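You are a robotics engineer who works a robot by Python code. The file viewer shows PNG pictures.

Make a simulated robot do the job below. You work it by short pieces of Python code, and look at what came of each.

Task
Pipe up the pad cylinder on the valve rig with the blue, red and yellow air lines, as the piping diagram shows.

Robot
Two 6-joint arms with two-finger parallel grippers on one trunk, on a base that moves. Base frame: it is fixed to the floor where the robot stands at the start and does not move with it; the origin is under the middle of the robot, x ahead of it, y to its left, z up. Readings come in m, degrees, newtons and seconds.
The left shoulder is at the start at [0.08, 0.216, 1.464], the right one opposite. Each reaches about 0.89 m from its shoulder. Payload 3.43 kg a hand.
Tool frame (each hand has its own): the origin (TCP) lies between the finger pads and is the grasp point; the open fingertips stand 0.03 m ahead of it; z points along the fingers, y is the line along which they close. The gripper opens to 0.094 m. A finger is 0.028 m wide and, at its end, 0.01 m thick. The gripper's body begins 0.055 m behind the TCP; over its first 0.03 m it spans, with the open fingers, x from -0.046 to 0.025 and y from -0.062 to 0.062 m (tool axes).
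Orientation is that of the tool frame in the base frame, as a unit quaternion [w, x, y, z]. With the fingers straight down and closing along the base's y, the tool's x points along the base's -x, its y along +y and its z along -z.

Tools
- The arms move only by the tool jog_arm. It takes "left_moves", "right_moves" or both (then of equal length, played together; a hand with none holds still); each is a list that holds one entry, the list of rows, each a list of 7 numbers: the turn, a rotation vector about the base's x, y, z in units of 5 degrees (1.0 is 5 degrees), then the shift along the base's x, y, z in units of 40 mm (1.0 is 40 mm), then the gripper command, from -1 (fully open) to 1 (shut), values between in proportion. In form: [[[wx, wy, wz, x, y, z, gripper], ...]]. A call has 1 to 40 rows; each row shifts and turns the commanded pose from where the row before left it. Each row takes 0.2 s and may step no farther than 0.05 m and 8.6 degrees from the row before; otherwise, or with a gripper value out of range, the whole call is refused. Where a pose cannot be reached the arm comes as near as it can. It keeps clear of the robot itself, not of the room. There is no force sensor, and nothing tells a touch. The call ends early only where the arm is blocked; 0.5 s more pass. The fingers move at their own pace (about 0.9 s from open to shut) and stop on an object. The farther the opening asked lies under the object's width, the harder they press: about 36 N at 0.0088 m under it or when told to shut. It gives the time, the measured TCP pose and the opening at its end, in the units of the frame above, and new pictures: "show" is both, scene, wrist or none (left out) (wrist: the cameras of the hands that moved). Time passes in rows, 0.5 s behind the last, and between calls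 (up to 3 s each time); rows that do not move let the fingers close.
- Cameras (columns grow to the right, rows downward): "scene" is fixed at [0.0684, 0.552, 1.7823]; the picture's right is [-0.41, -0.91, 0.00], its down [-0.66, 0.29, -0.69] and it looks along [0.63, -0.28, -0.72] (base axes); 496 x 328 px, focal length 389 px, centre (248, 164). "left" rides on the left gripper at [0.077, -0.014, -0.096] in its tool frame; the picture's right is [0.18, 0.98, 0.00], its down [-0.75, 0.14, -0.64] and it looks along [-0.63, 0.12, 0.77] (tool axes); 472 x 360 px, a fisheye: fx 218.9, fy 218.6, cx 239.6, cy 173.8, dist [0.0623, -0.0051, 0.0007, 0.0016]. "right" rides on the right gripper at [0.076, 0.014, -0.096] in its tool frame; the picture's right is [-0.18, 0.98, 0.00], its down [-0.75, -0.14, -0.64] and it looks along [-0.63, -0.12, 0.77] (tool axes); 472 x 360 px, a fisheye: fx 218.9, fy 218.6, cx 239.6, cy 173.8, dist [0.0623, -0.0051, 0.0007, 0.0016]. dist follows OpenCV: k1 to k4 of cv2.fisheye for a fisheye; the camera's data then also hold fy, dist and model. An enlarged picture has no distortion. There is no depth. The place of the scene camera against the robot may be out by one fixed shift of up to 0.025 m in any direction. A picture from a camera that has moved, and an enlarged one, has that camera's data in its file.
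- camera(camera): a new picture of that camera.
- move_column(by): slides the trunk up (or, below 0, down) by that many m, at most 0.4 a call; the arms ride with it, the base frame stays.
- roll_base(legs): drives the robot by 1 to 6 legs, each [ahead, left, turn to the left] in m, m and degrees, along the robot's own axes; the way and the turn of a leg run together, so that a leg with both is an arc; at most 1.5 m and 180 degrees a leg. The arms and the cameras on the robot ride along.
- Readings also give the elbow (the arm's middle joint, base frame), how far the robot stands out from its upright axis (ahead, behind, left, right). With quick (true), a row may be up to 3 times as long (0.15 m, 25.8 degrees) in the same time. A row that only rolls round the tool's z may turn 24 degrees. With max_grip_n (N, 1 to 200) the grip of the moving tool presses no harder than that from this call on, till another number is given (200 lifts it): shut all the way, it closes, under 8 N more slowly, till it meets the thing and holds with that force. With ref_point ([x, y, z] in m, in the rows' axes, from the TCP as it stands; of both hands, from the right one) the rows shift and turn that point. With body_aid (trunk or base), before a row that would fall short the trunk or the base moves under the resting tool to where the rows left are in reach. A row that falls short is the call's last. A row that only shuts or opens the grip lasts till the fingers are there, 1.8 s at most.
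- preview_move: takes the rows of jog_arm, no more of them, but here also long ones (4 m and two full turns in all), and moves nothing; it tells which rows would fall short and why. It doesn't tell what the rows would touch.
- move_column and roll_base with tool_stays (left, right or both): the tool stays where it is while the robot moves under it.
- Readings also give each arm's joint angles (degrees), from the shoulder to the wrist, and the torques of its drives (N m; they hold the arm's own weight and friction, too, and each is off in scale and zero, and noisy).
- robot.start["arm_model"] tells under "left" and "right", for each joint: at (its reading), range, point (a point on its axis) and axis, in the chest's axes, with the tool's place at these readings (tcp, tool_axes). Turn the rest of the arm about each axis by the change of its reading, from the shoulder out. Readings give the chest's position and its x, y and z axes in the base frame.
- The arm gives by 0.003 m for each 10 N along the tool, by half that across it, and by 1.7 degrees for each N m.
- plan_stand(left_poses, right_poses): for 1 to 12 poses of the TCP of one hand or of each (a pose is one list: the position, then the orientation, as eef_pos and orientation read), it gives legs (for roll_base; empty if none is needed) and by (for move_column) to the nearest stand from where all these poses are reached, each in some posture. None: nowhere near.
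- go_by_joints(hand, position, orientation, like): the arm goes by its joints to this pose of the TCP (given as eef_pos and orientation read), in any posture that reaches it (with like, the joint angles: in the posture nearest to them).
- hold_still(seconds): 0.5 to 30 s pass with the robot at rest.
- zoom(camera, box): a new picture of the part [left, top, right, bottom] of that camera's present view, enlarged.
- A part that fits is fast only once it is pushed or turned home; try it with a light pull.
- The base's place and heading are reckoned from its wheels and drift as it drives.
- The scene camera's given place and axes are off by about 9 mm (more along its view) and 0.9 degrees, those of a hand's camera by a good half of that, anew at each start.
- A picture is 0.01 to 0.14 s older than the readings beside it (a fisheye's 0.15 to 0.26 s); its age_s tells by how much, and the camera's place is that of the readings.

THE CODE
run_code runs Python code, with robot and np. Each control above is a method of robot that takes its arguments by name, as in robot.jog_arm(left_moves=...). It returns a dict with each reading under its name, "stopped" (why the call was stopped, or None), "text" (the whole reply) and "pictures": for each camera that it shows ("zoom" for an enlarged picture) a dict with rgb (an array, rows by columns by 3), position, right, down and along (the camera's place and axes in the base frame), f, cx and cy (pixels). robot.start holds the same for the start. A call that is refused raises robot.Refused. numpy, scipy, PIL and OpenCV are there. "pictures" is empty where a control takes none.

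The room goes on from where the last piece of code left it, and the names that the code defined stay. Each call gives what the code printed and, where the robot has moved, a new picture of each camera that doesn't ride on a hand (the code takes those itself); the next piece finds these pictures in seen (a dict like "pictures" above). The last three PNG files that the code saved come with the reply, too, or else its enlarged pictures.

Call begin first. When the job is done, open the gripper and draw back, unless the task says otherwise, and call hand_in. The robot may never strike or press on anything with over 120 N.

Request:
begin()

```text
The code runs in /workdir/runs/start0.
t: 0.0
left_eef_pos: [0.4344, 0.2992, 0.9989]
left_orientation: [-0.001, 0.0, 1.0, 0.0]
left_opening: 0.094
left_joint angles: [13.2, 3.7, 0.0, 111.3, 0.0, -115.0, -13.2]
left_joint torques: [0.36, 9.69, -0.62, 6.2, -0.03, 0.03, -0.06]
left_elbow: [0.1383, 0.2302, 1.1025]
right_eef_pos: [0.4954, -0.0731, 0.9998]
right_orientation: [0.0, 0.0, 1.0, 0.0]
right_opening: 0.094
right_joint angles: [-19.0, 14.9, 0.0, 96.6, 0.0, -111.5, 19.0]
right_joint torques: [-1.31, 11.39, -2.74, 8.7, 0.4, 0.36, -0.07]
right_elbow: [0.2061, -0.1725, 1.1216]
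trunk travel left (down, up): [-0.795, 0.045]
robot x, y, heading: [0.001, -0.0003, -0.2]
stands out: [0.543, 0.332, 0.361, 0.304]
chest position: [0.0004, 0.0002, 1.4638]
chest axes: [[1.0, 0.0, -0.0002], [0.0, 1.0, 0.0], [0.0002, 0.0, 1.0]]
at 0 s; pictures: scene
```

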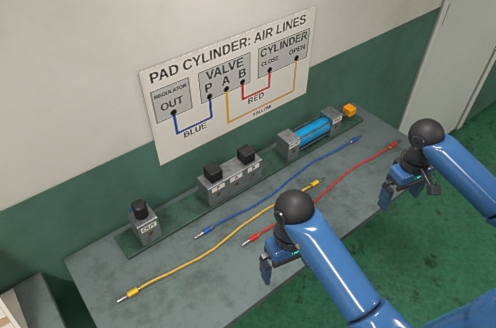

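```python
from PIL import Image
import cv2, json
print(robot.start.keys())
print(json.dumps(robot.start['arm_model'],default=str))
def save(p,name,s=1):
    im=Image.fromarray(p['rgb'])
    if s!=1: im=im.resize((int(im.width*s),int(im.height*s)),Image.LANCZOS)
    im.save(name)
r=robot.zoom(camera='scene',box=[130,0,330,170]); save(r['pictures']['zoom'],'a.png')
print({k:(v if k!='rgb' else v.shape) for k,v in r['pictures']['zoom'].items()})
r=robot.zoom(camera='scene',box=[100,130,280,310]); save(r['pictures']['zoom'],'b.png')
r=robot.zoom(camera='scene',box=[250,80,420,220]); save(r['pictures']['zoom'],'c.png')
```

```text
dict_keys(['stopped', 'text', 't', 'left_eef_pos', 'left_orientation', 'left_opening', 'left_joint angles', 'left_joint torques', 'left_elbow', 'right_eef_pos', 'right_orientation', 'right_opening', 'right_joint angles', 'right_joint torques', 'right_elbow', 'trunk travel left (down, up)', 'robot x, y, heading', 'stands out', 'chest position', 'chest axes', 'pictures', 'arm_model'])
{"left": {"at": [13.15, 3.74, 0.0, 111.26, 0.0, -114.99, -13.16], "range": [[-107.0, 107.0], [-66.0, 124.0], [0.0, 0.0], [2.0, 147.0], [-164.0, 164.0], [-115.0, 115.0], [-172.0, 172.0]], "point": [[0.0797, 0.2156, 0.1021], [0.0797, 0.2156, 0.0002], [0.0866, 0.2172, -0.1083], [0.1387, 0.2294, -0.359], [0.2437, 0.2539, -0.3496], [0.4342, 0.2984, -0.2583], [0.4342, 0.2984, -0.3283]], "axis": [[-0.0002, 0.0, 1.0], [0.2275, -0.9738, 0.0], [0.0, 0.0, 0.0], [0.2275, -0.9738, 0.0], [-0.8825, -0.2062, -0.4227], [0.2276, -0.9738, 0.0], [-0.0002, -0.0001, 1.0]], "slides": [false, false, false, false, false, false, false], "tcp": [0.4343, 0.2984, -0.4633], "tool_axes": [[-1.0, 0.0, -0.0002], [0.0, 1.0, 0.0001], [0.0002, 0.0001, -1.0]]}, "right": {"at": [-19.01, 14.94, 0.0, 96.57, 0.0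, -111.51, 19.0], "range": [[-107.0, 107.0], [-66.0, 124.0], [0.0, 0.0], [2.0, 147.0], [-164.0, 164.0], [-115.0, 115.0], [-172.0, 172.0]], "point": [[0.0797, -0.2157, 0.1021], [0.0797, -0.2157, 0.0002], [0.1062, -0.2066, -0.1048], [0.2019, -0.1736, -0.3404], [0.3042, -0.1384, -0.3375], [0.4941, -0.073, -0.2583], [0.4941, -0.073, -0.3283]], "axis": [[0.0002, 0.0, -1.0], [0.3257, -0.9455, 0.0], [0.0, 0.0, 0.0], [0.3257, -0.9455, 0.0], [0.8795, 0.303, 0.3669], [0.3256, -0.9455, 0.0001], [0.0003, 0.0, -1.0]], "slides": [false, false, false, false, false, false, false], "tcp": [0.4941, -0.073, -0.4633], "tool_axes": [[-1.0, 0.0, -0.0003], [0.0, 1.0, 0.0], [0.0003, 0.0, -1.0]]}}
{'position': array([0.0684, 0.552 , 1.7823]), 'right': array([-0.4087, -0.9127,  0.    ]), 'down': array([-0.6571,  0.2943, -0.694 ]), 'along': array([ 0.6334, -0.2837, -0.72  ]), 'f': 750.6, 'cx': 282.7, 'cy': 316.4, 'age_s': 0.03, 'rgb': (328, 496, 3)}
at 0 s; pictures: a.png, b.png, c.png
```

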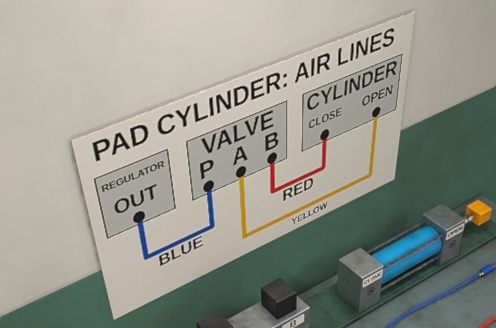

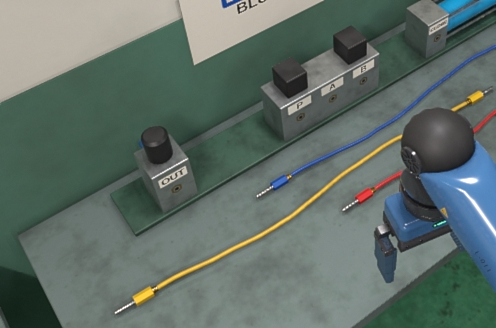

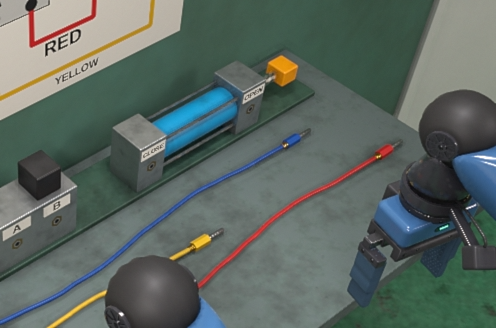

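```python
r=robot.camera(camera='left'); L0=r['pictures']['left']; save(L0,'a.png',2)
r=robot.camera(camera='right'); R0=r['pictures']['right']; save(R0,'b.png',2)
r=robot.camera(camera='scene'); S0=r['pictures']['scene']; save(S0,'c.png',2)
for p in (L0,R0,S0): print({k:(v if k!='rgb' else v.shape) for k,v in p.items()})
```

```text
{'position': array([0.3578, 0.284 , 1.0957]), 'right': array([-1.852e-01,  9.827e-01, -6.000e-04]), 'down': array([0.7524, 0.1422, 0.6432]), 'along': array([ 0.6321,  0.1187, -0.7657]), 'f': 218.9, 'cx': 239.6, 'cy': 173.8, 'fy': 218.6, 'dist': array([ 0.0623, -0.0051,  0.0007,  0.0016]), 'model': 'fisheye', 'age_s': 0.228, 'rgb': (360, 472, 3)}
{'position': array([ 0.4189, -0.0585,  1.0972]), 'right': array([ 1.837e-01,  9.830e-01, -4.000e-04]), 'down': array([ 0.7533, -0.1405,  0.6425]), 'along': array([ 0.6315, -0.1183, -0.7663]), 'f': 218.9, 'cx': 239.6, 'cy': 173.8, 'fy': 218.6, 'dist': array([ 0.0623, -0.0051,  0.0007,  0.0016]), 'model': 'fisheye', 'age_s': 0.243, 'rgb': (360, 472, 3)}
{'position': array([0.0684, 0.552 , 1.7823]), 'right': array([-0.4087, -0.9127,  0.    ]), 'down': array([-0.6571,  0.2943, -0.694 ]), 'along': array([ 0.6334, -0.2837, -0.72  ]), 'f': 389.0, 'cx': 248.0, 'cy': 164.0, 'age_s': 0.03, 'rgb': (328, 496, 3)}
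at 0 s; pictures: a.png, b.png, c.png
```

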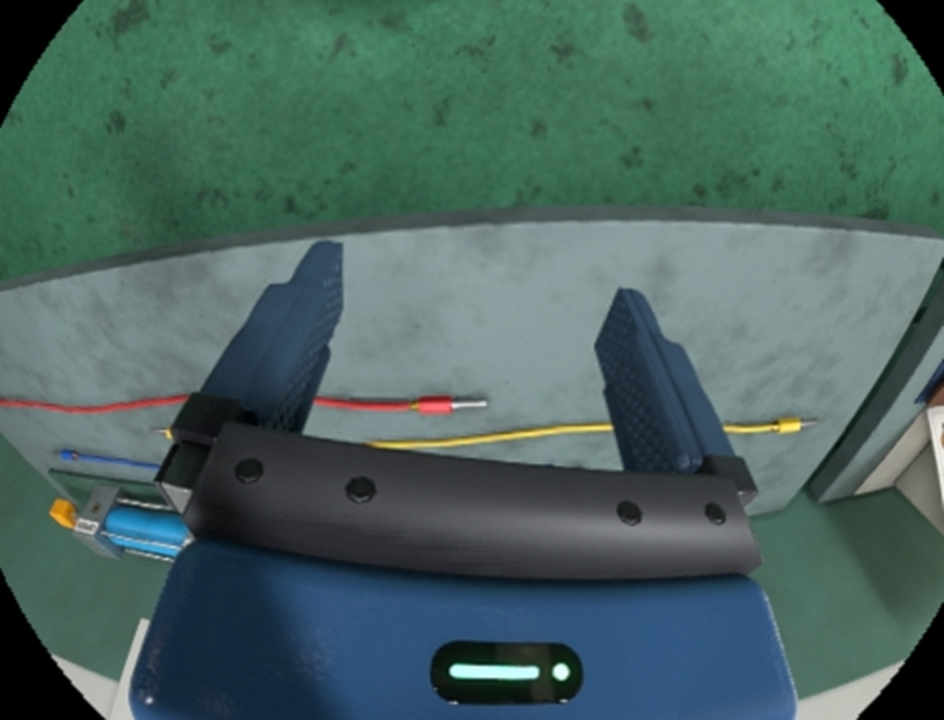

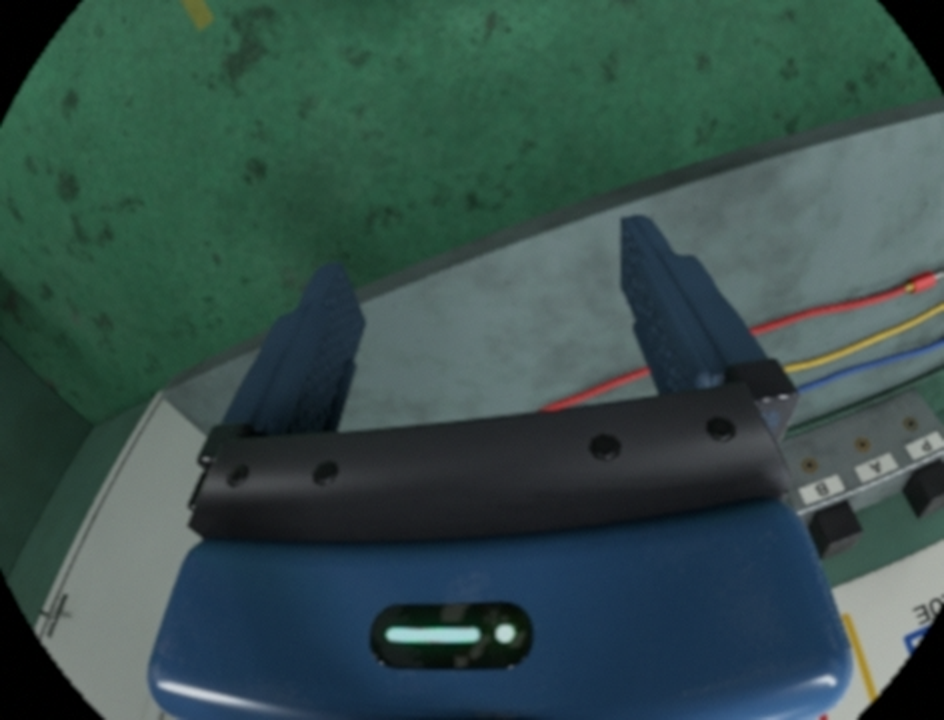

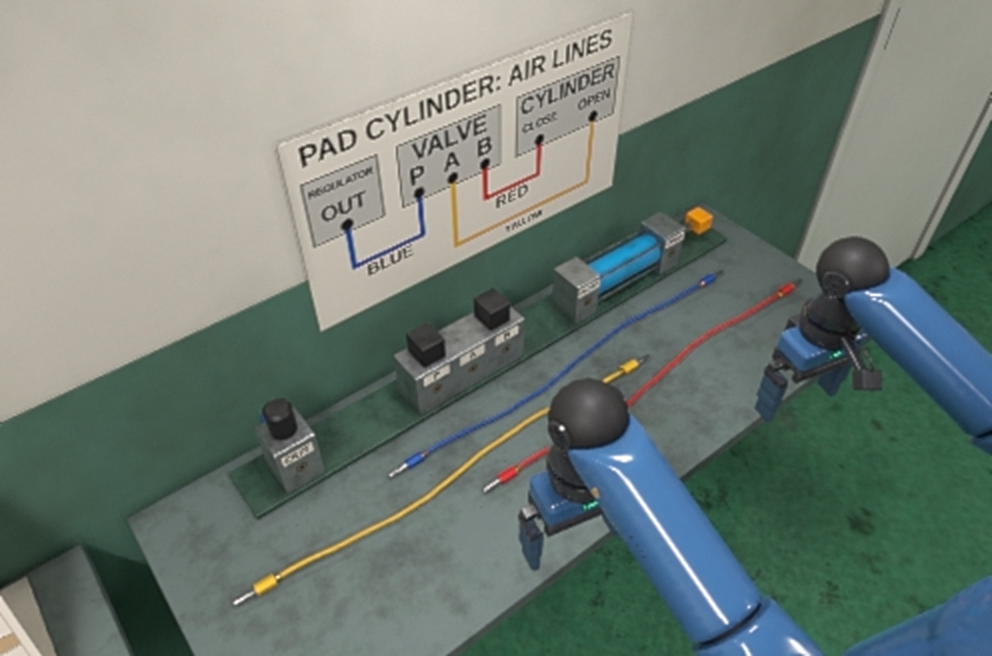

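```python
from scipy.spatial.transform import Rotation as Rot
np.set_printoptions(precision=4,suppress=True,linewidth=150)
def ray(p,u,v):
    if p.get('model')=='fisheye':
        x=(u-p['cx'])/p['f']; y=(v-p['cy'])/p['fy']; td=np.hypot(x,y); k=p['dist']; t=td
        for _ in range(20):
            t=t-(t*(1+k[0]*t**2+k[1]*t**4+k[2]*t**6+k[3]*t**8)-td)/(1+3*k[0]*t**2+5*k[1]*t**4+7*k[2]*t**6+9*k[3]*t**8)
        s=np.sin(t)/max(td,1e-9); d=np.array([x*s,y*s,np.cos(t)])
    else:
        d=np.array([(u-p['cx'])/p['f'],(v-p['cy'])/p.get('fy',p['f']),1.])
    w=d[0]*p['right']+d[1]*p['down']+d[2]*p['along']
    return np.array(p['position']),w/np.linalg.norm(w)
def proj(p,X):
    d=np.array(X)-p['position']; c=np.array([d@p['right'],d@p['down'],d@p['along']])
    if p.get('model')=='fisheye':
        r=np.hypot(c[0],c[1]); t=np.arctan2(r,c[2]); k=p['dist']
        td=t*(1+k[0]*t**2+k[1]*t**4+k[2]*t**6+k[3]*t**8)
        return np.array([p['cx']+p['f']*td*c[0]/max(r,1e-9),p['cy']+p['fy']*td*c[1]/max(r,1e-9)])
    return np.array([p['cx']+p['f']*c[0]/c[2],p['cy']+p.get('fy',p['f'])*c[1]/c[2]])
def tri(obs):
    A=np.zeros((3,3));b=np.zeros(3);rs=[]
    for p,u,v in obs:
        o,d=ray(p,u,v);M=np.eye(3)-np.outer(d,d);A+=M;b+=M@o;rs.append((o,M))
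    X=np.linalg.solve(A,b)
    return X,np.array([np.linalg.norm(M@(X-o)) for o,M in rs])
def onplane(p,u,v,ax,val):
    o,d=ray(p,u,v); return o+d*(val-o[ax])/d[ax]
print('red tip',tri([(S0,485/2,489/2),(L0,486/2,403/2)]))
print('red body',tri([(S0,508/2,474/2),(L0,435/2,405/2),(R0,920/2,283/2)]))
print('yel body',tri([(S0,265/2,584/2),(L0,789/2,425/2)]))
print('blue body R',tri([(S0,706/2,280/2),(L0,68/2,455/2)]))
print('P',tri([(S0,437/2,391/2),(R0,910/2,424/2)]))
print('A',tri([(S0,472/2,368/2),(R0,862/2,444/2)]))
print('B',tri([(S0,507/2,349/2),(R0,810/2,465/2)]))
print('open',tri([(S0,671/2,251/2),(L0,96/2,508/2)]))
r=robot.zoom(camera='scene',box=[110,270,160,310]); save(r['pictures']['zoom'],'a.png',2)
r=robot.zoom(camera='scene',box=[190,150,270,210]); save(r['pictures']['zoom'],'b.png',2)
r=robot.zoom(camera='left',box=[190,175,270,235]); save(r['pictures']['zoom'],'c.png',2)
```

```text
red tip (array([0.5964, 0.3325, 0.8728]), array([0.0021, 0.0021]))
red body (array([0.6154, 0.2923, 0.8594]), array([0.0035, 0.005 , 0.0026]))
yel body (array([0.588 , 0.6333, 0.8667]), array([0.0003, 0.0003]))
blue body R (array([ 0.8417, -0.1938,  0.857 ]), array([0.0046, 0.0046]))
P (array([0.7674, 0.3338, 0.8966]), array([0.0013, 0.0013]))
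A (array([0.784 , 0.2711, 0.8969]), array([0.0014, 0.0014]))
B (array([0.7965, 0.2075, 0.8982]), array([0.0015, 0.0015]))
open (array([ 0.8951, -0.1476,  0.8974]), array([0.0051, 0.0051]))
at 0 s; pictures: a.png, b.png, c.png
```

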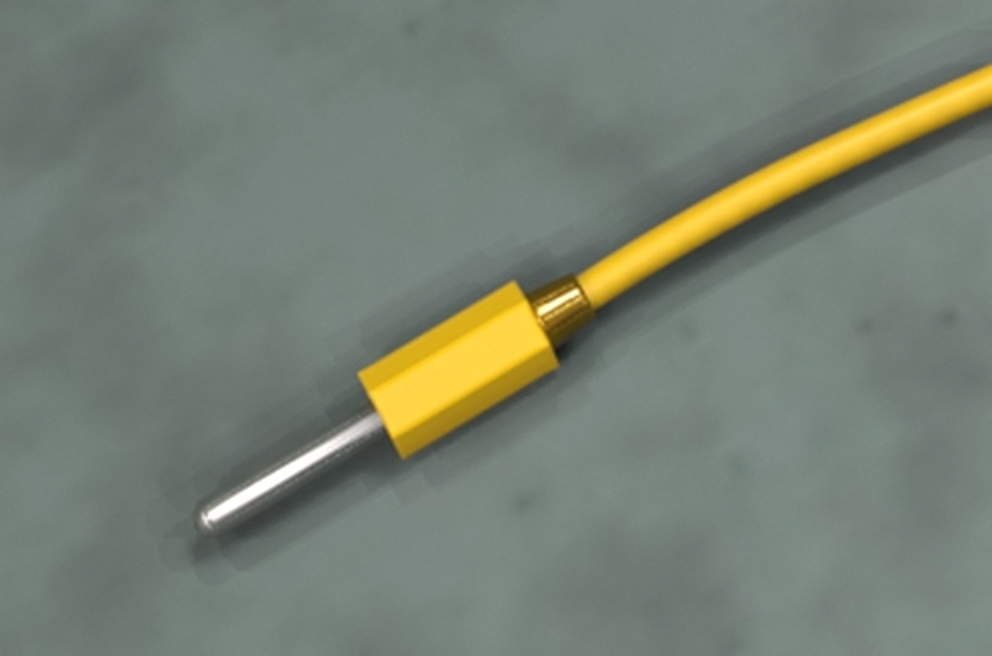

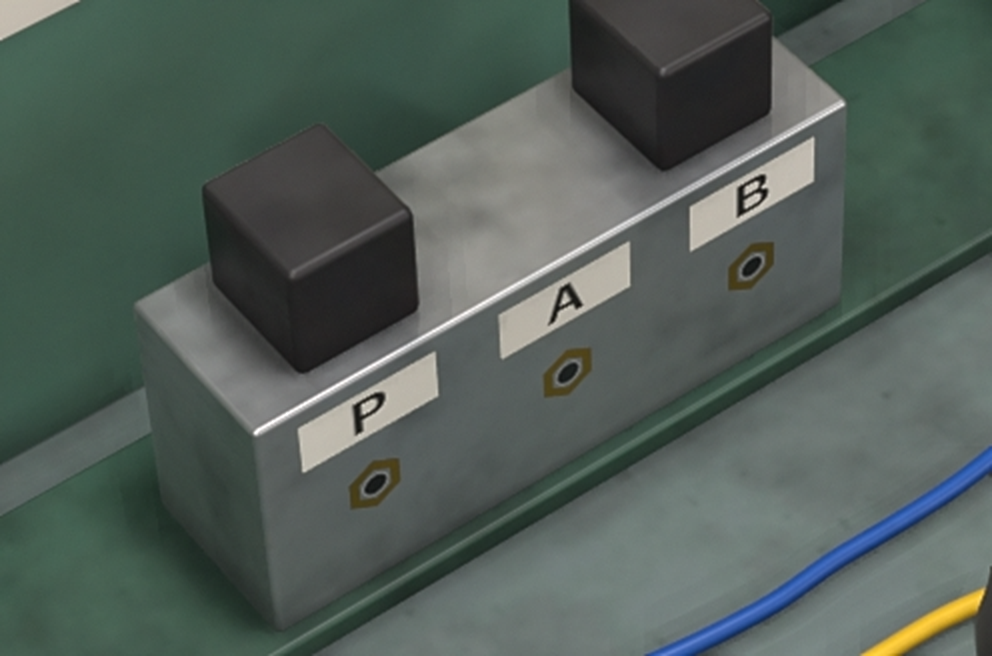

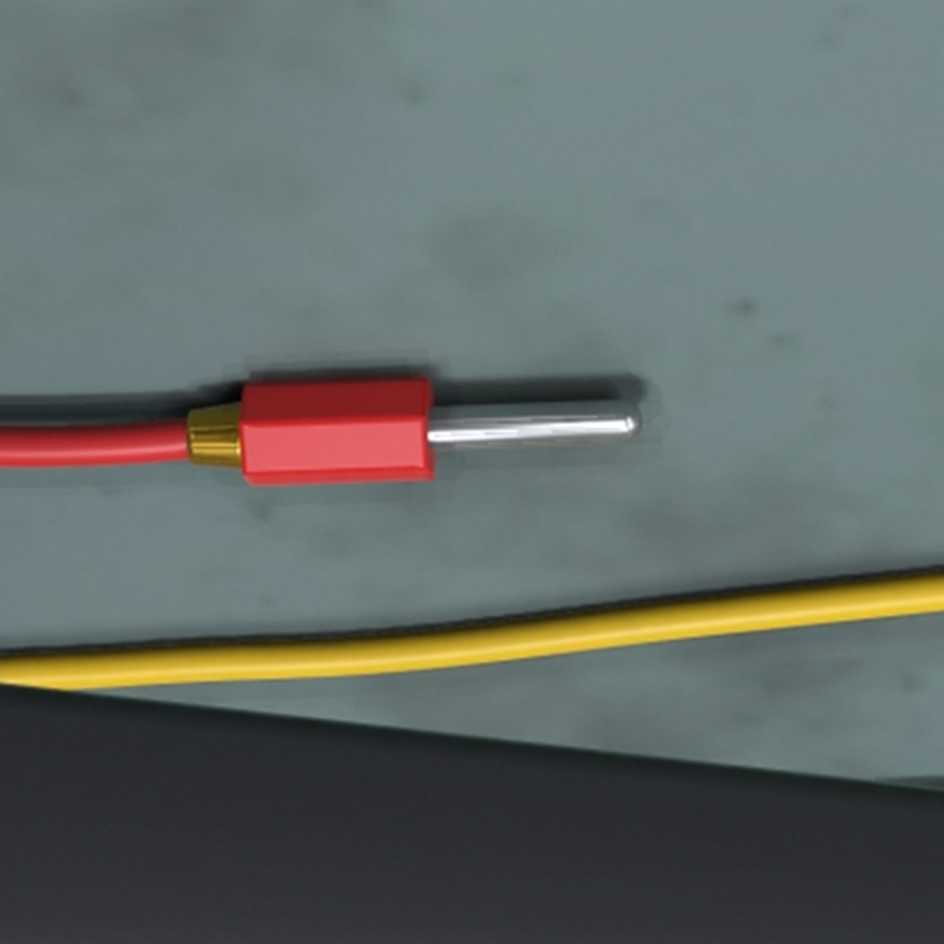

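```python
r=robot.zoom(camera='scene',box=[235,225,320,290]); save(r['pictures']['zoom'],'a.png',2)
r=robot.zoom(camera='scene',box=[365,150,455,215]); save(r['pictures']['zoom'],'b.png',2)
r=robot.zoom(camera='left',box=[90,110,200,220]); save(r['pictures']['zoom'],'c.png',2)
print({k:(v if k!='rgb' else v.shape) for k,v in r['pictures']['zoom'].items()})
print(r['text'])
```

```text
{'position': array([0.3578, 0.284 , 1.0957]), 'right': array([-0.1852,  0.9827, -0.0006]), 'down': array([0.7524, 0.1422, 0.6432]), 'along': array([ 0.6321,  0.1187, -0.7657]), 'f': 754.6, 'cx': 609.6, 'cy': 273.1, 'age_s': 0.228, 'rgb': (472, 472, 3)}
3.45 times; it has an f, cx and cy of its own
at 0 s; pictures: a.png, b.png, c.png
```

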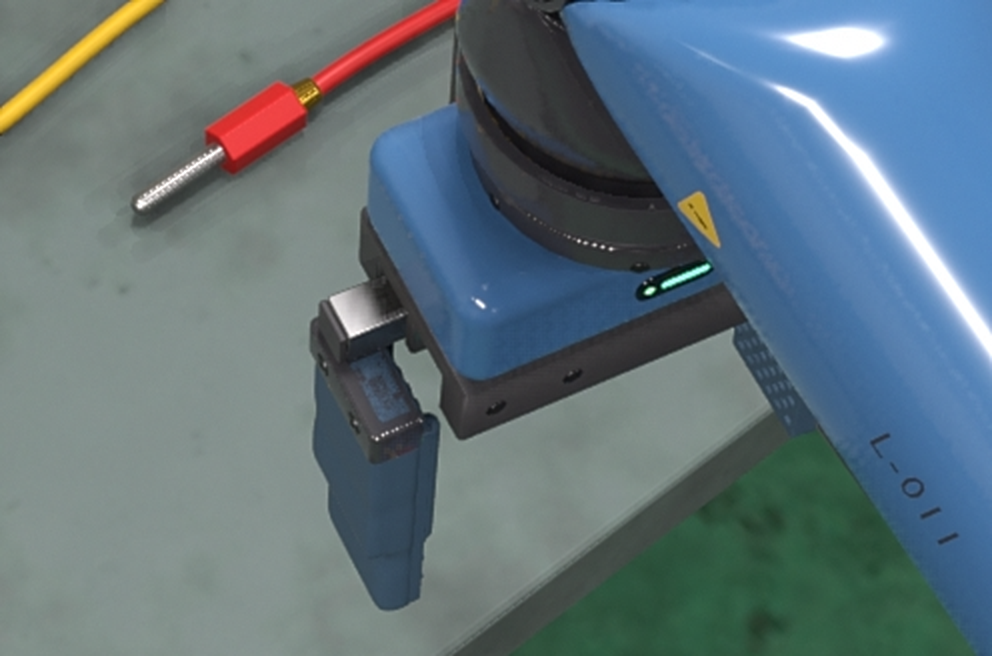

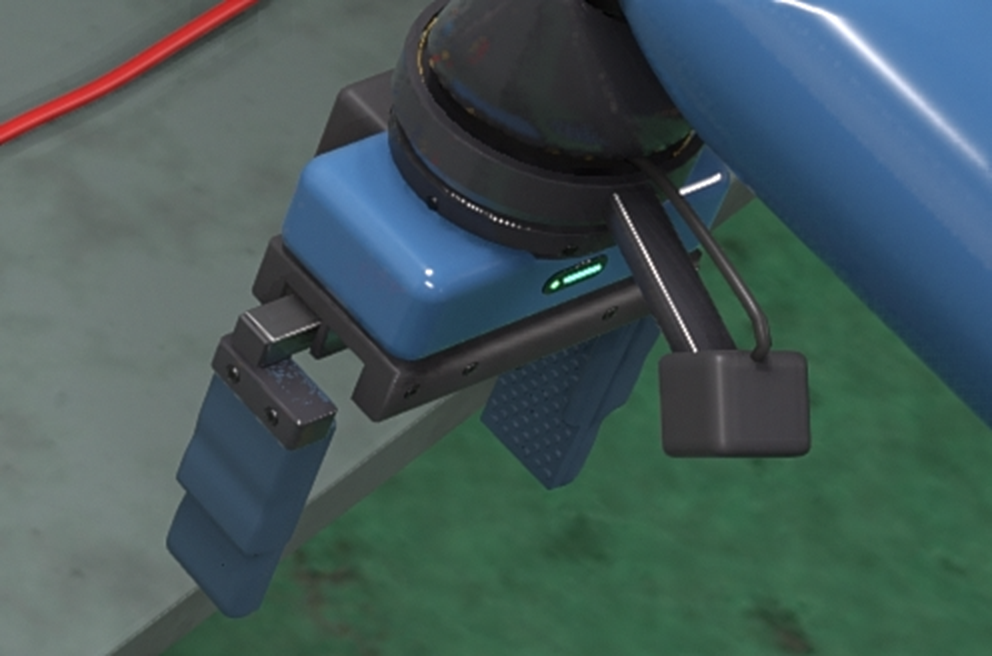

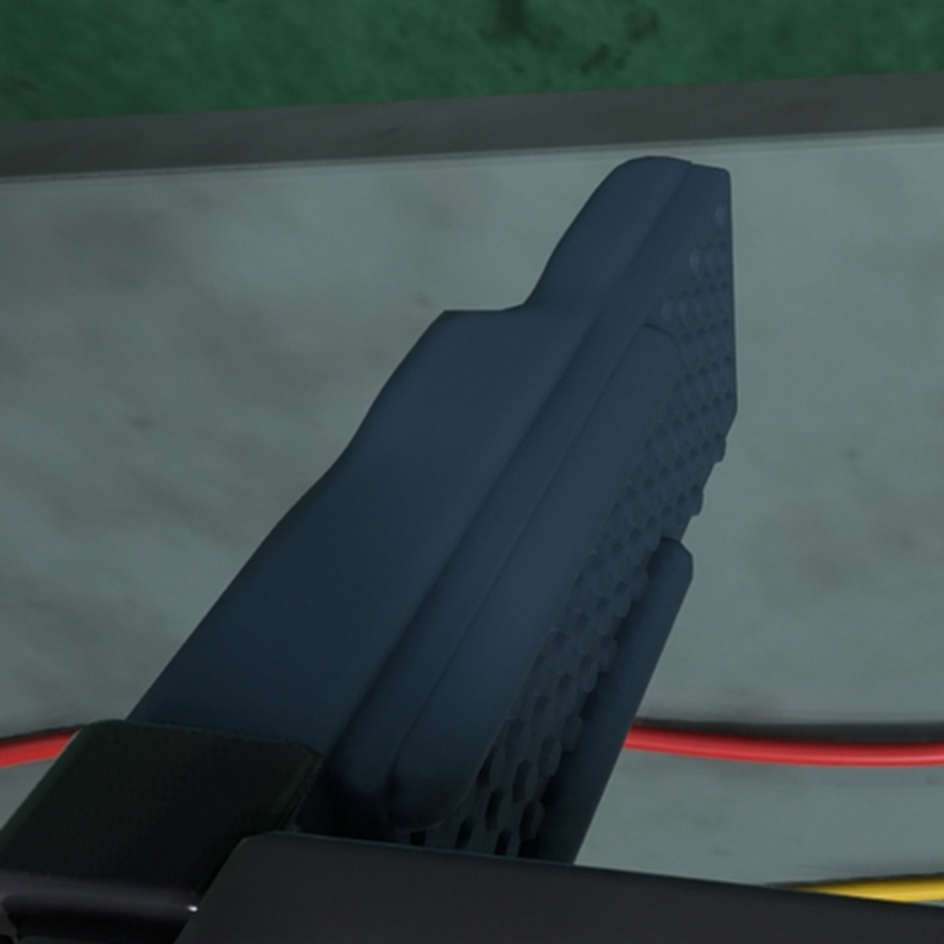

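```python
ST=dict(robot.start)
def upd(r):
    for k,v in r.items():
        if k not in('pictures',): ST[k]=v
    if r.get('stopped'): print('STOPPED',r['stopped'])
    return r
def q2R(q): return Rot.from_quat([q[1],q[2],q[3],q[0]]).as_matrix()
def R2q(R):
    q=Rot.from_matrix(R).as_quat(); return [float(q[3]),float(q[0]),float(q[1]),float(q[2])]
def pose(h): return np.array(ST[h+'_eef_pos'],float),q2R(ST[h+'_orientation'])
def ori(yaw,tilt=0,roll=0):
    R0=np.diag([-1.,1,-1])
    return Rot.from_euler('z',yaw,degrees=True).as_matrix()@Rot.from_euler('x',roll,degrees=True).as_matrix()@Rot.from_euler('y',-tilt,degrees=True).as_matrix()@R0
def ytr(R):
    e=Rot.from_matrix(R@np.diag([-1.,1,-1])).as_euler('ZXY',degrees=True); return np.array([e[0],-e[2],e[1]])
G={'left':-1.,'right':-1.}
def gcmd(w): return float(np.clip(1-2*w/0.094,-1,1))
def mkrows(p0,R0,p1,R1,g,step=0.03,astep=6,n=None):
    dp=np.array(p1)-p0; rv=Rot.from_matrix(R1@R0.T).as_rotvec(degrees=True)
    if n is None: n=int(max(1,np.ceil(np.linalg.norm(dp)/step),np.ceil(np.linalg.norm(rv)/astep)))
    return [[*map(float,rv/n/5),*map(float,dp/n/0.04),float(g)] for _ in range(n)]
def jog(h,rows,**kw):
    for i in range(0,len(rows),40):
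        r=upd(robot.jog_arm(**{h+'_moves':[rows[i:i+40]]},**kw))
        if r.get('stopped'): break
    return r
def go(h,p=None,R=None,g=None,step=0.03,astep=6,hold=0,v=True,**kw):
    p0,R0=pose(h)
    if p is None:p=p0
    if R is None:R=R0
    if g is not None:G[h]=g
    rows=mkrows(p0,R0,p,R,G[h],step,astep)+[[0,0,0,0,0,0,G[h]]]*hold
    r=jog(h,rows,**kw)
    p2,R2=pose(h)
    if v: print(h,'at',p2,'err mm',((p2-p)*1000).round(1),'ytr',ytr(R2).round(1),'open',ST[h+'_opening'],'J',ST[h+'_joint angles'])
    return r
def cam(h):
    r=robot.camera(camera=h); return r['pictures'][h]
def zm(h,box):
    r=robot.zoom(camera=h,box=[int(round(b)) for b in box]); return r['pictures']['zoom']
r=go('right',[0.47,-0.10,1.0],ori(0,0))
print(r['text'])
r=go('right',[0.42,-0.10,1.0],ori(0,-2))
print(r['text'])
save(cam('right'),'a.png',2)
```

```text
right at [ 0.4693 -0.098   0.9999] err mm [-0.7  2.  -0.1] ytr [-0. -0.  0.] open 0.094 J [-16.6, 10.1, 0.0, 103.3, 0.0, -113.4, 16.6]
t: 1.1
left_eef_pos: [0.4363, 0.299, 0.9991]
left_orientation: [-0.001, 0.0, 1.0, 0.0]
left_opening: 0.094
left_joint angles: [13.2, 3.8, 0.0, 111.2, 0.0, -114.9, -13.2]
left_joint torques: [0.26, 9.9, -0.82, 6.22, -0.03, 0.03, -0.04]
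left_elbow: [0.1383, 0.2302, 1.1025]
right_eef_pos: [0.4693, -0.098, 0.9999]
right_orientation: [0.0, 0.0, 1.0, 0.0]
right_opening: 0.094
right_joint angles: [-16.6, 10.1, 0.0, 103.3, 0.0, -113.4, 16.6]
right_joint torques: [-2.06, 10.44, -2.92, 8.1, 0.29, 0.26, -0.01]
right_elbow: [0.1742, -0.1884, 1.1129]
right joints allow a turn about the tool's z of: [150.0, -180.0]
trunk travel left (down, up): [-0.795, 0.045]
robot x, y, heading: [0.001, -0.0003, -0.2]
stands out: [0.518, 0.332, 0.361, 0.304]
chest position: [0.0005, -0.0002, 1.4641]
chest axes: [[1.0, 0.0, -0.0006], [0.0, 1.0, -0.0004], [0.0006, 0.0004, 1.0]]
right at [ 0.4399 -0.1015  0.9985] err mm [19.9 -1.5 -1.5] ytr [ 0.  -1.1 -0.1] open 0.094 J [-17.5, 6.2, 0.0, 108.0, 0.3, -115.3, 17.6]
t: 2.0
left_eef_pos: [0.4359, 0.2987, 0.9994]
left_orientation: [-0.001, 0.0, 1.0, 0.0]
left_opening: 0.094
left_joint angles: [13.2, 3.8, 0.0, 111.2, 0.0, -114.9, -13.2]
left_joint torques: [0.14, 9.76, -0.62, 5.91, 0.0, 0.05, -0.06]
left_elbow: [0.1383, 0.2302, 1.1025]
right_eef_pos: [0.4399, -0.1015, 0.9985]
right_orientation: [-0.01, 0.0, 1.0, -0.001]
right_opening: 0.094
right_joint angles: [-17.5, 6.2, 0.0, 108.0, 0.3, -115.3, 17.6]
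right_joint torques: [-1.04, 9.91, -3.17, 7.99, 0.42, 0.15, -0.12]
right_elbow: [0.1531, -0.1926, 1.1067]
right hand out of reach, approached as far as the arm can: row 2 (row 2: joint 5 at its end (1 is at the shoulder); short by 0.019 m and 1.0 degrees)
right joints allow a turn about the tool's z of: [150.0, -190.0]
trunk travel left (down, up): [-0.795, 0.045]
robot x, y, heading: [0.0009, -0.0003, -0.2]
stands out: [0.493, 0.332, 0.361, 0.304]
chest position: [-0.0, -0.0006, 1.4641]
chest axes: [[1.0, 0.0, -0.0003], [0.0, 1.0, 0.0], [0.0003, 0.0, 1.0]]
at 2 s; pictures: scene, a.png
```

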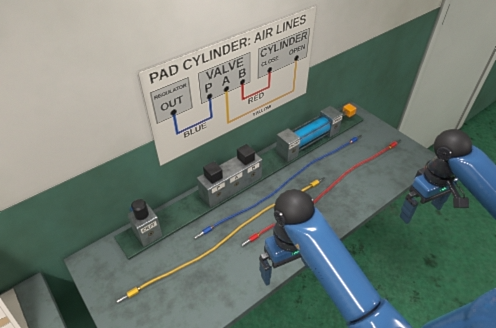

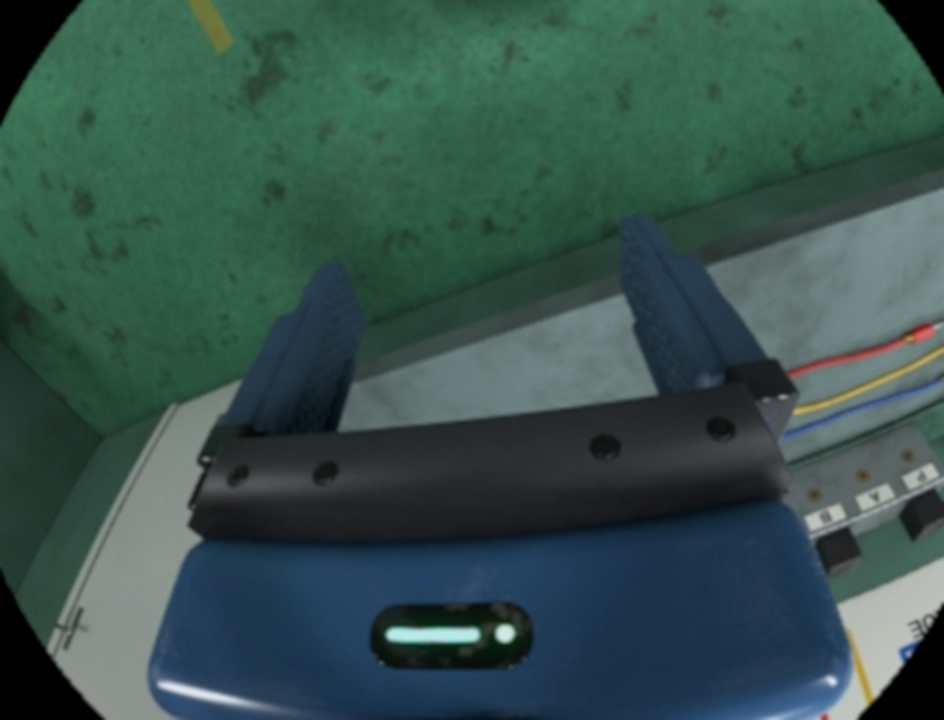

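```python
r=upd(robot.roll_base(legs=[[0,0,15],[0.15,0,0]]))
print(r['text'])
S1=r['pictures']['scene']; print({k:(v if k!='rgb' else v.shape) for k,v in S1.items()})
save(S1,'a.png',2); save(cam('left'),'b.png',2); save(cam('right'),'c.png',2)
```

```text
t: 4.9
left_eef_pos: [0.4863, 0.4392, 0.9999]
left_orientation: [0.001, -0.131, 0.991, 0.0]
left_opening: 0.094
left_joint angles: [13.2, 3.7, 0.0, 111.3, 0.0, -115.0, -13.2]
left_joint torques: [0.23, 9.42, -0.93, 6.51, 0.01, 0.2, -0.07]
left_elbow: [0.2196, 0.2953, 1.101]
right_eef_pos: [0.5943, 0.0545, 0.999]
right_orientation: [-0.01, -0.132, 0.991, -0.002]
right_opening: 0.094
right_joint angles: [-17.5, 6.3, 0.0, 107.9, 0.3, -115.3, 17.6]
right_joint torques: [-1.02, 8.46, -2.93, 8.41, 0.35, 0.49, -0.03]
right_elbow: [0.3462, -0.1094, 1.1087]
trunk travel left (down, up): [-0.795, 0.045]
robot x, y, heading: [0.1414, 0.042, 15.1]
stands out: [0.491, 0.387, 0.361, 0.349]
chest position: [0.1428, 0.0382, 1.4633]
chest axes: [[0.9655, 0.2603, 0.0013], [-0.2603, 0.9655, -0.0001], [-0.0013, -0.0003, 1.0]]
{'position': array([0.0684, 0.552 , 1.7823]), 'right': array([-0.4087, -0.9127,  0.    ]), 'down': array([-0.6571,  0.2943, -0.694 ]), 'along': array([ 0.6334, -0.2837, -0.72  ]), 'f': 389.0, 'cx': 248.0, 'cy': 164.0, 'age_s': 0.023, 'rgb': (328, 496, 3)}
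at 5 s; pictures: scene, a.png, b.png, c.png
```

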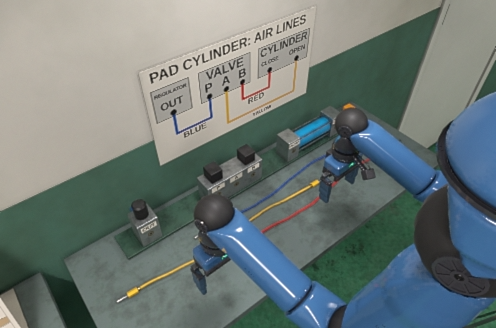

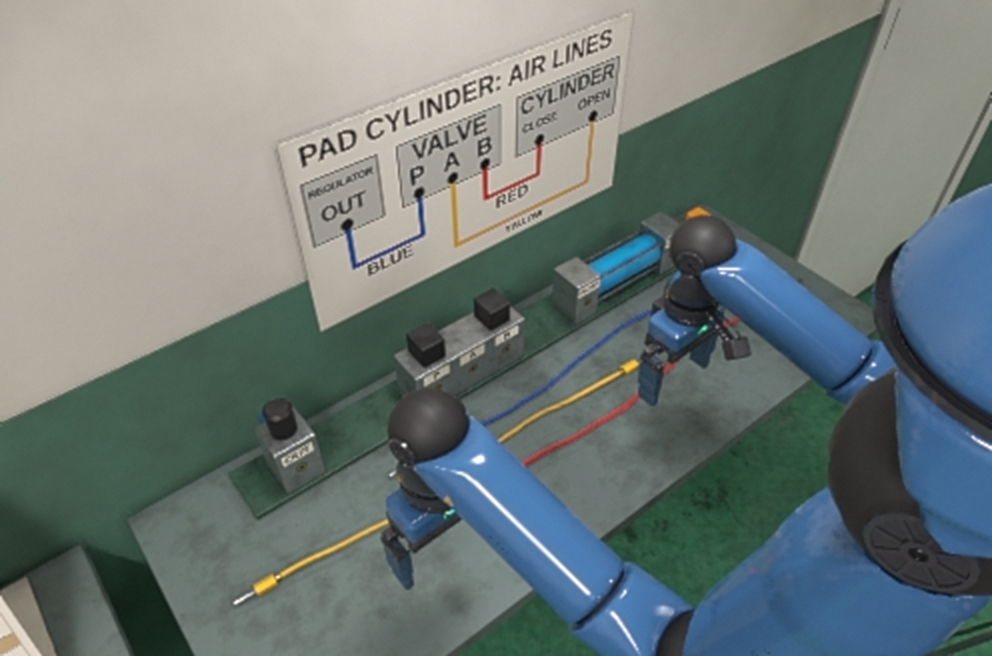

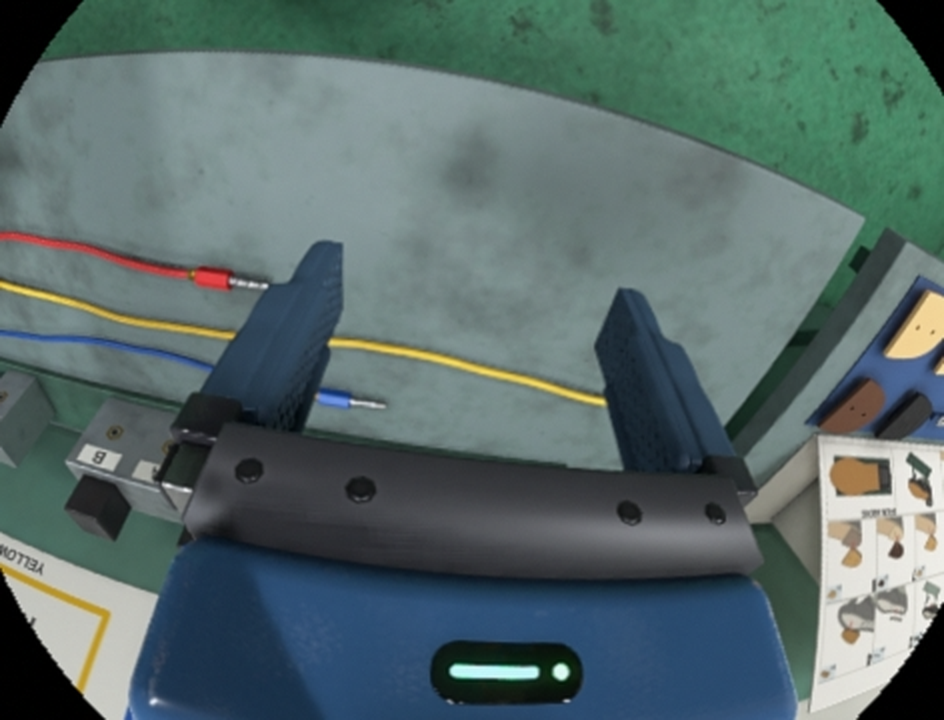

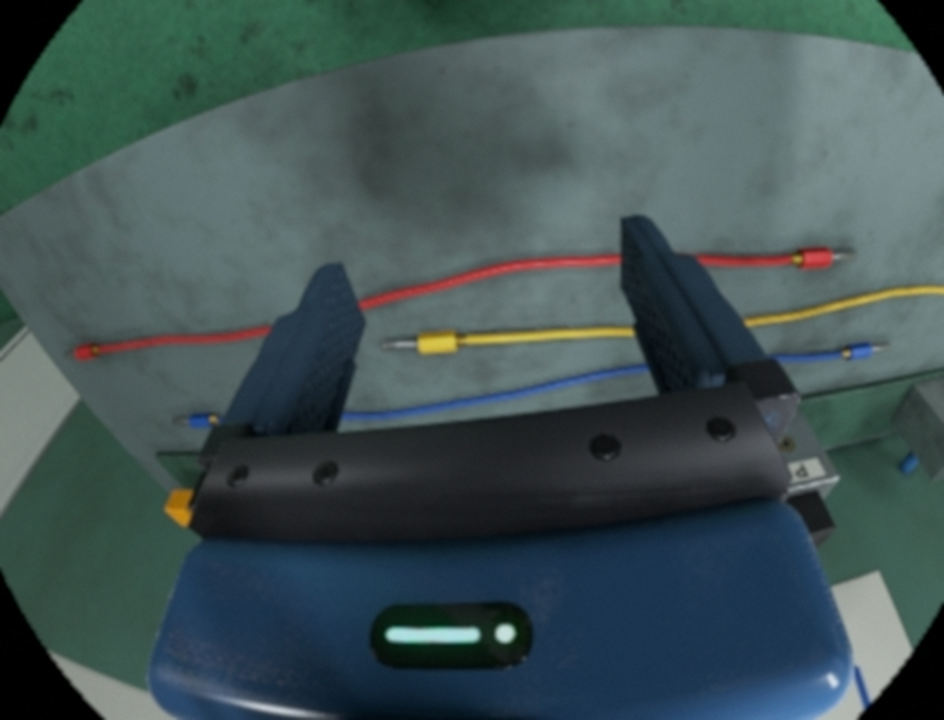

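```python
YAW=15.0
nv=np.array([np.cos(np.radians(YAW)),np.sin(np.radians(YAW)),0]); ev=np.array([-nv[1],nv[0],0]); zv=np.array([0,0,1.])
NF=0.827
def W(d,s,z): return (NF-d)*nv+s*ev+z*zv
def dsz(p): return np.array([NF-p@nv,p@ev,p[2]])
CMD={h:pose(h) for h in('left','right')}
def mv(h,p=None,R=None,g=None,step=0.03,astep=6,hold=0,v=True,resync=False,**kw):
    if resync: CMD[h]=pose(h)
    p0,R0=CMD[h]
    if p is None:p=p0
    if R is None:R=R0
    if g is not None:G[h]=g
    rows=mkrows(p0,R0,p,R,G[h],step,astep)+[[0,0,0,0,0,0,G[h]]]*hold
    r=jog(h,rows,**kw)
    CMD[h]=(np.array(p,float),R)
    p2,R2=pose(h)
    for ln in r['text'].split('\n'):
        if 'reach' in ln or 'block' in ln or 'short' in ln: print('!!',ln); CMD[h]=pose(h)
    if v: print(h,'dsz',dsz(p2),'err mm',(np.array([(p2-p)@nv,(p2-p)@ev,(p2-p)[2]])*1000).round(1),'ytr',ytr(R2).round(1),'open',ST[h+'_opening'],'J',ST[h+'_joint angles'])
    return r
mv('left',W(0.17,0.20,0.96),ori(YAW,30))
mv('right',W(0.17,-0.20,0.96),ori(YAW,30))
save(cam('left'),'b.png',2); save(cam('right'),'c.png',2)
```

```text
left dsz [0.1687 0.1993 0.9603] err mm [ 1.3 -0.7  0.3] ytr [15.2 29.9  0.1] open 0.094 J [-3.0, -4.5, 0.0, 108.1, -1.7, -73.7, 3.2]
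right dsz [ 0.1694 -0.2013  0.959 ] err mm [ 0.6 -1.3 -1. ] ytr [14.9 30.1  0.2] open 0.094 J [-2.4, -4.7, 0.0, 108.1, -1.2, -73.4, 2.7]
at 8 s; pictures: scene, b.png, c.png
```

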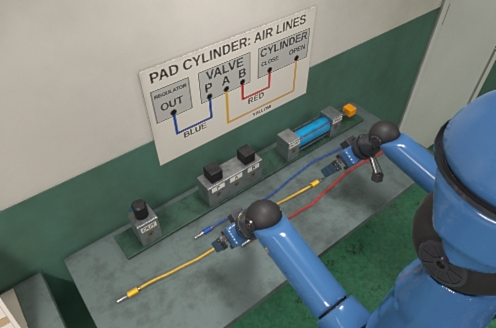

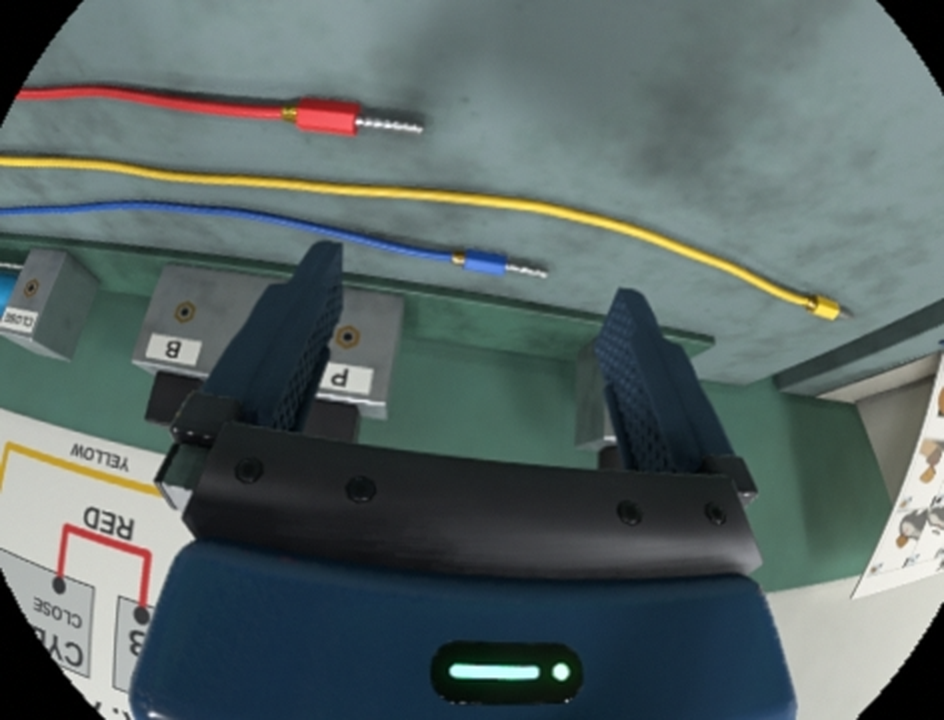

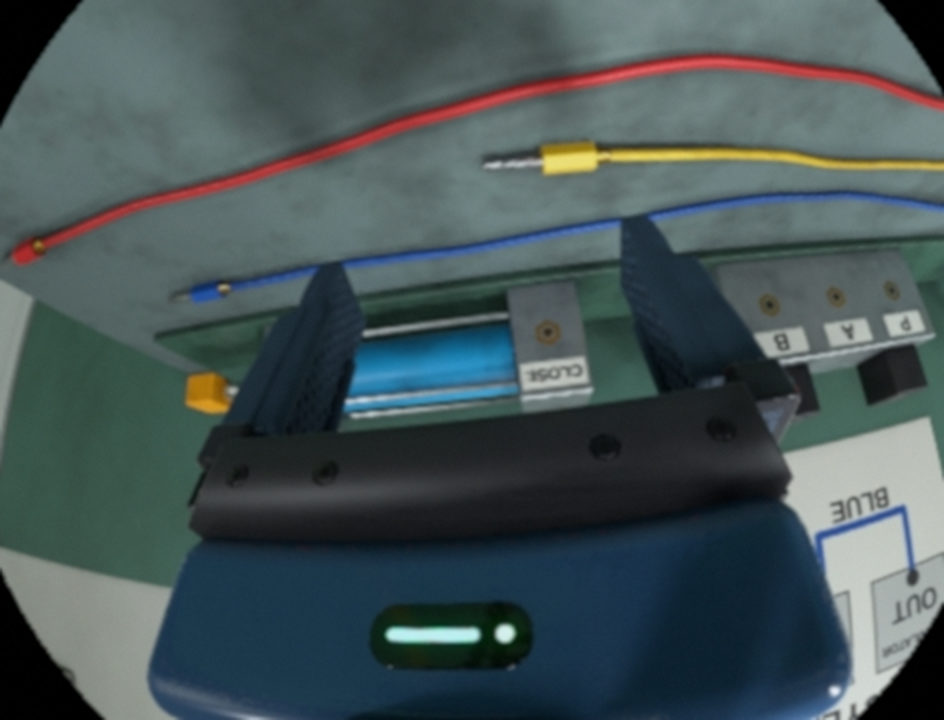

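```python
def zat(h,u,v,half=39):
    Wd,Ht=(496,328) if h=='scene' else (472,360)
    hx,hy=(half,half*328/496) if h=='scene' else (half,half)
    u=np.clip(u,hx,Wd-hx); v=np.clip(v,hy,Ht-hy)
    return zm(h,[u-hx,v-hy,u+hx,v+hy])
z1=zat('left',174,168); z2=zat('right',273,166)
Image.fromarray(np.hstack([z1['rgb'],z2['rgb']])).resize((1888,944),Image.LANCZOS).save('a.png')
for z in (z1,z2): print({k:(v if k!='rgb' else v.shape) for k,v in z.items()})
print(pose('left'))
```

```text
{'position': array([0.4774, 0.3201, 1.0055]), 'right': array([-0.4132,  0.906 , -0.0909]), 'down': array([0.2826, 0.2224, 0.9331]), 'along': array([ 0.8657,  0.3599, -0.3479]), 'f': 1197.1, 'cx': 618.2, 'cy': 270.9, 'age_s': 0.232, 'rgb': (472, 472, 3)}
{'position': array([ 0.5731, -0.0392,  1.0046]), 'right': array([-0.1011,  0.9902,  0.0965]), 'down': array([ 0.358 , -0.0543,  0.9321]), 'along': array([ 0.9283,  0.1287, -0.349 ]), 'f': 1271.0, 'cx': 32.4, 'cy': 283.7, 'age_s': 0.247, 'rgb': (472, 472, 3)}
(array([0.5844, 0.3629, 0.9607]), array([[-0.8363, -0.2624,  0.4814],
       [-0.2276,  0.9649,  0.1306],
       [-0.4988, -0.0004, -0.8667]]))
at 8 s; pictures: a.png
```

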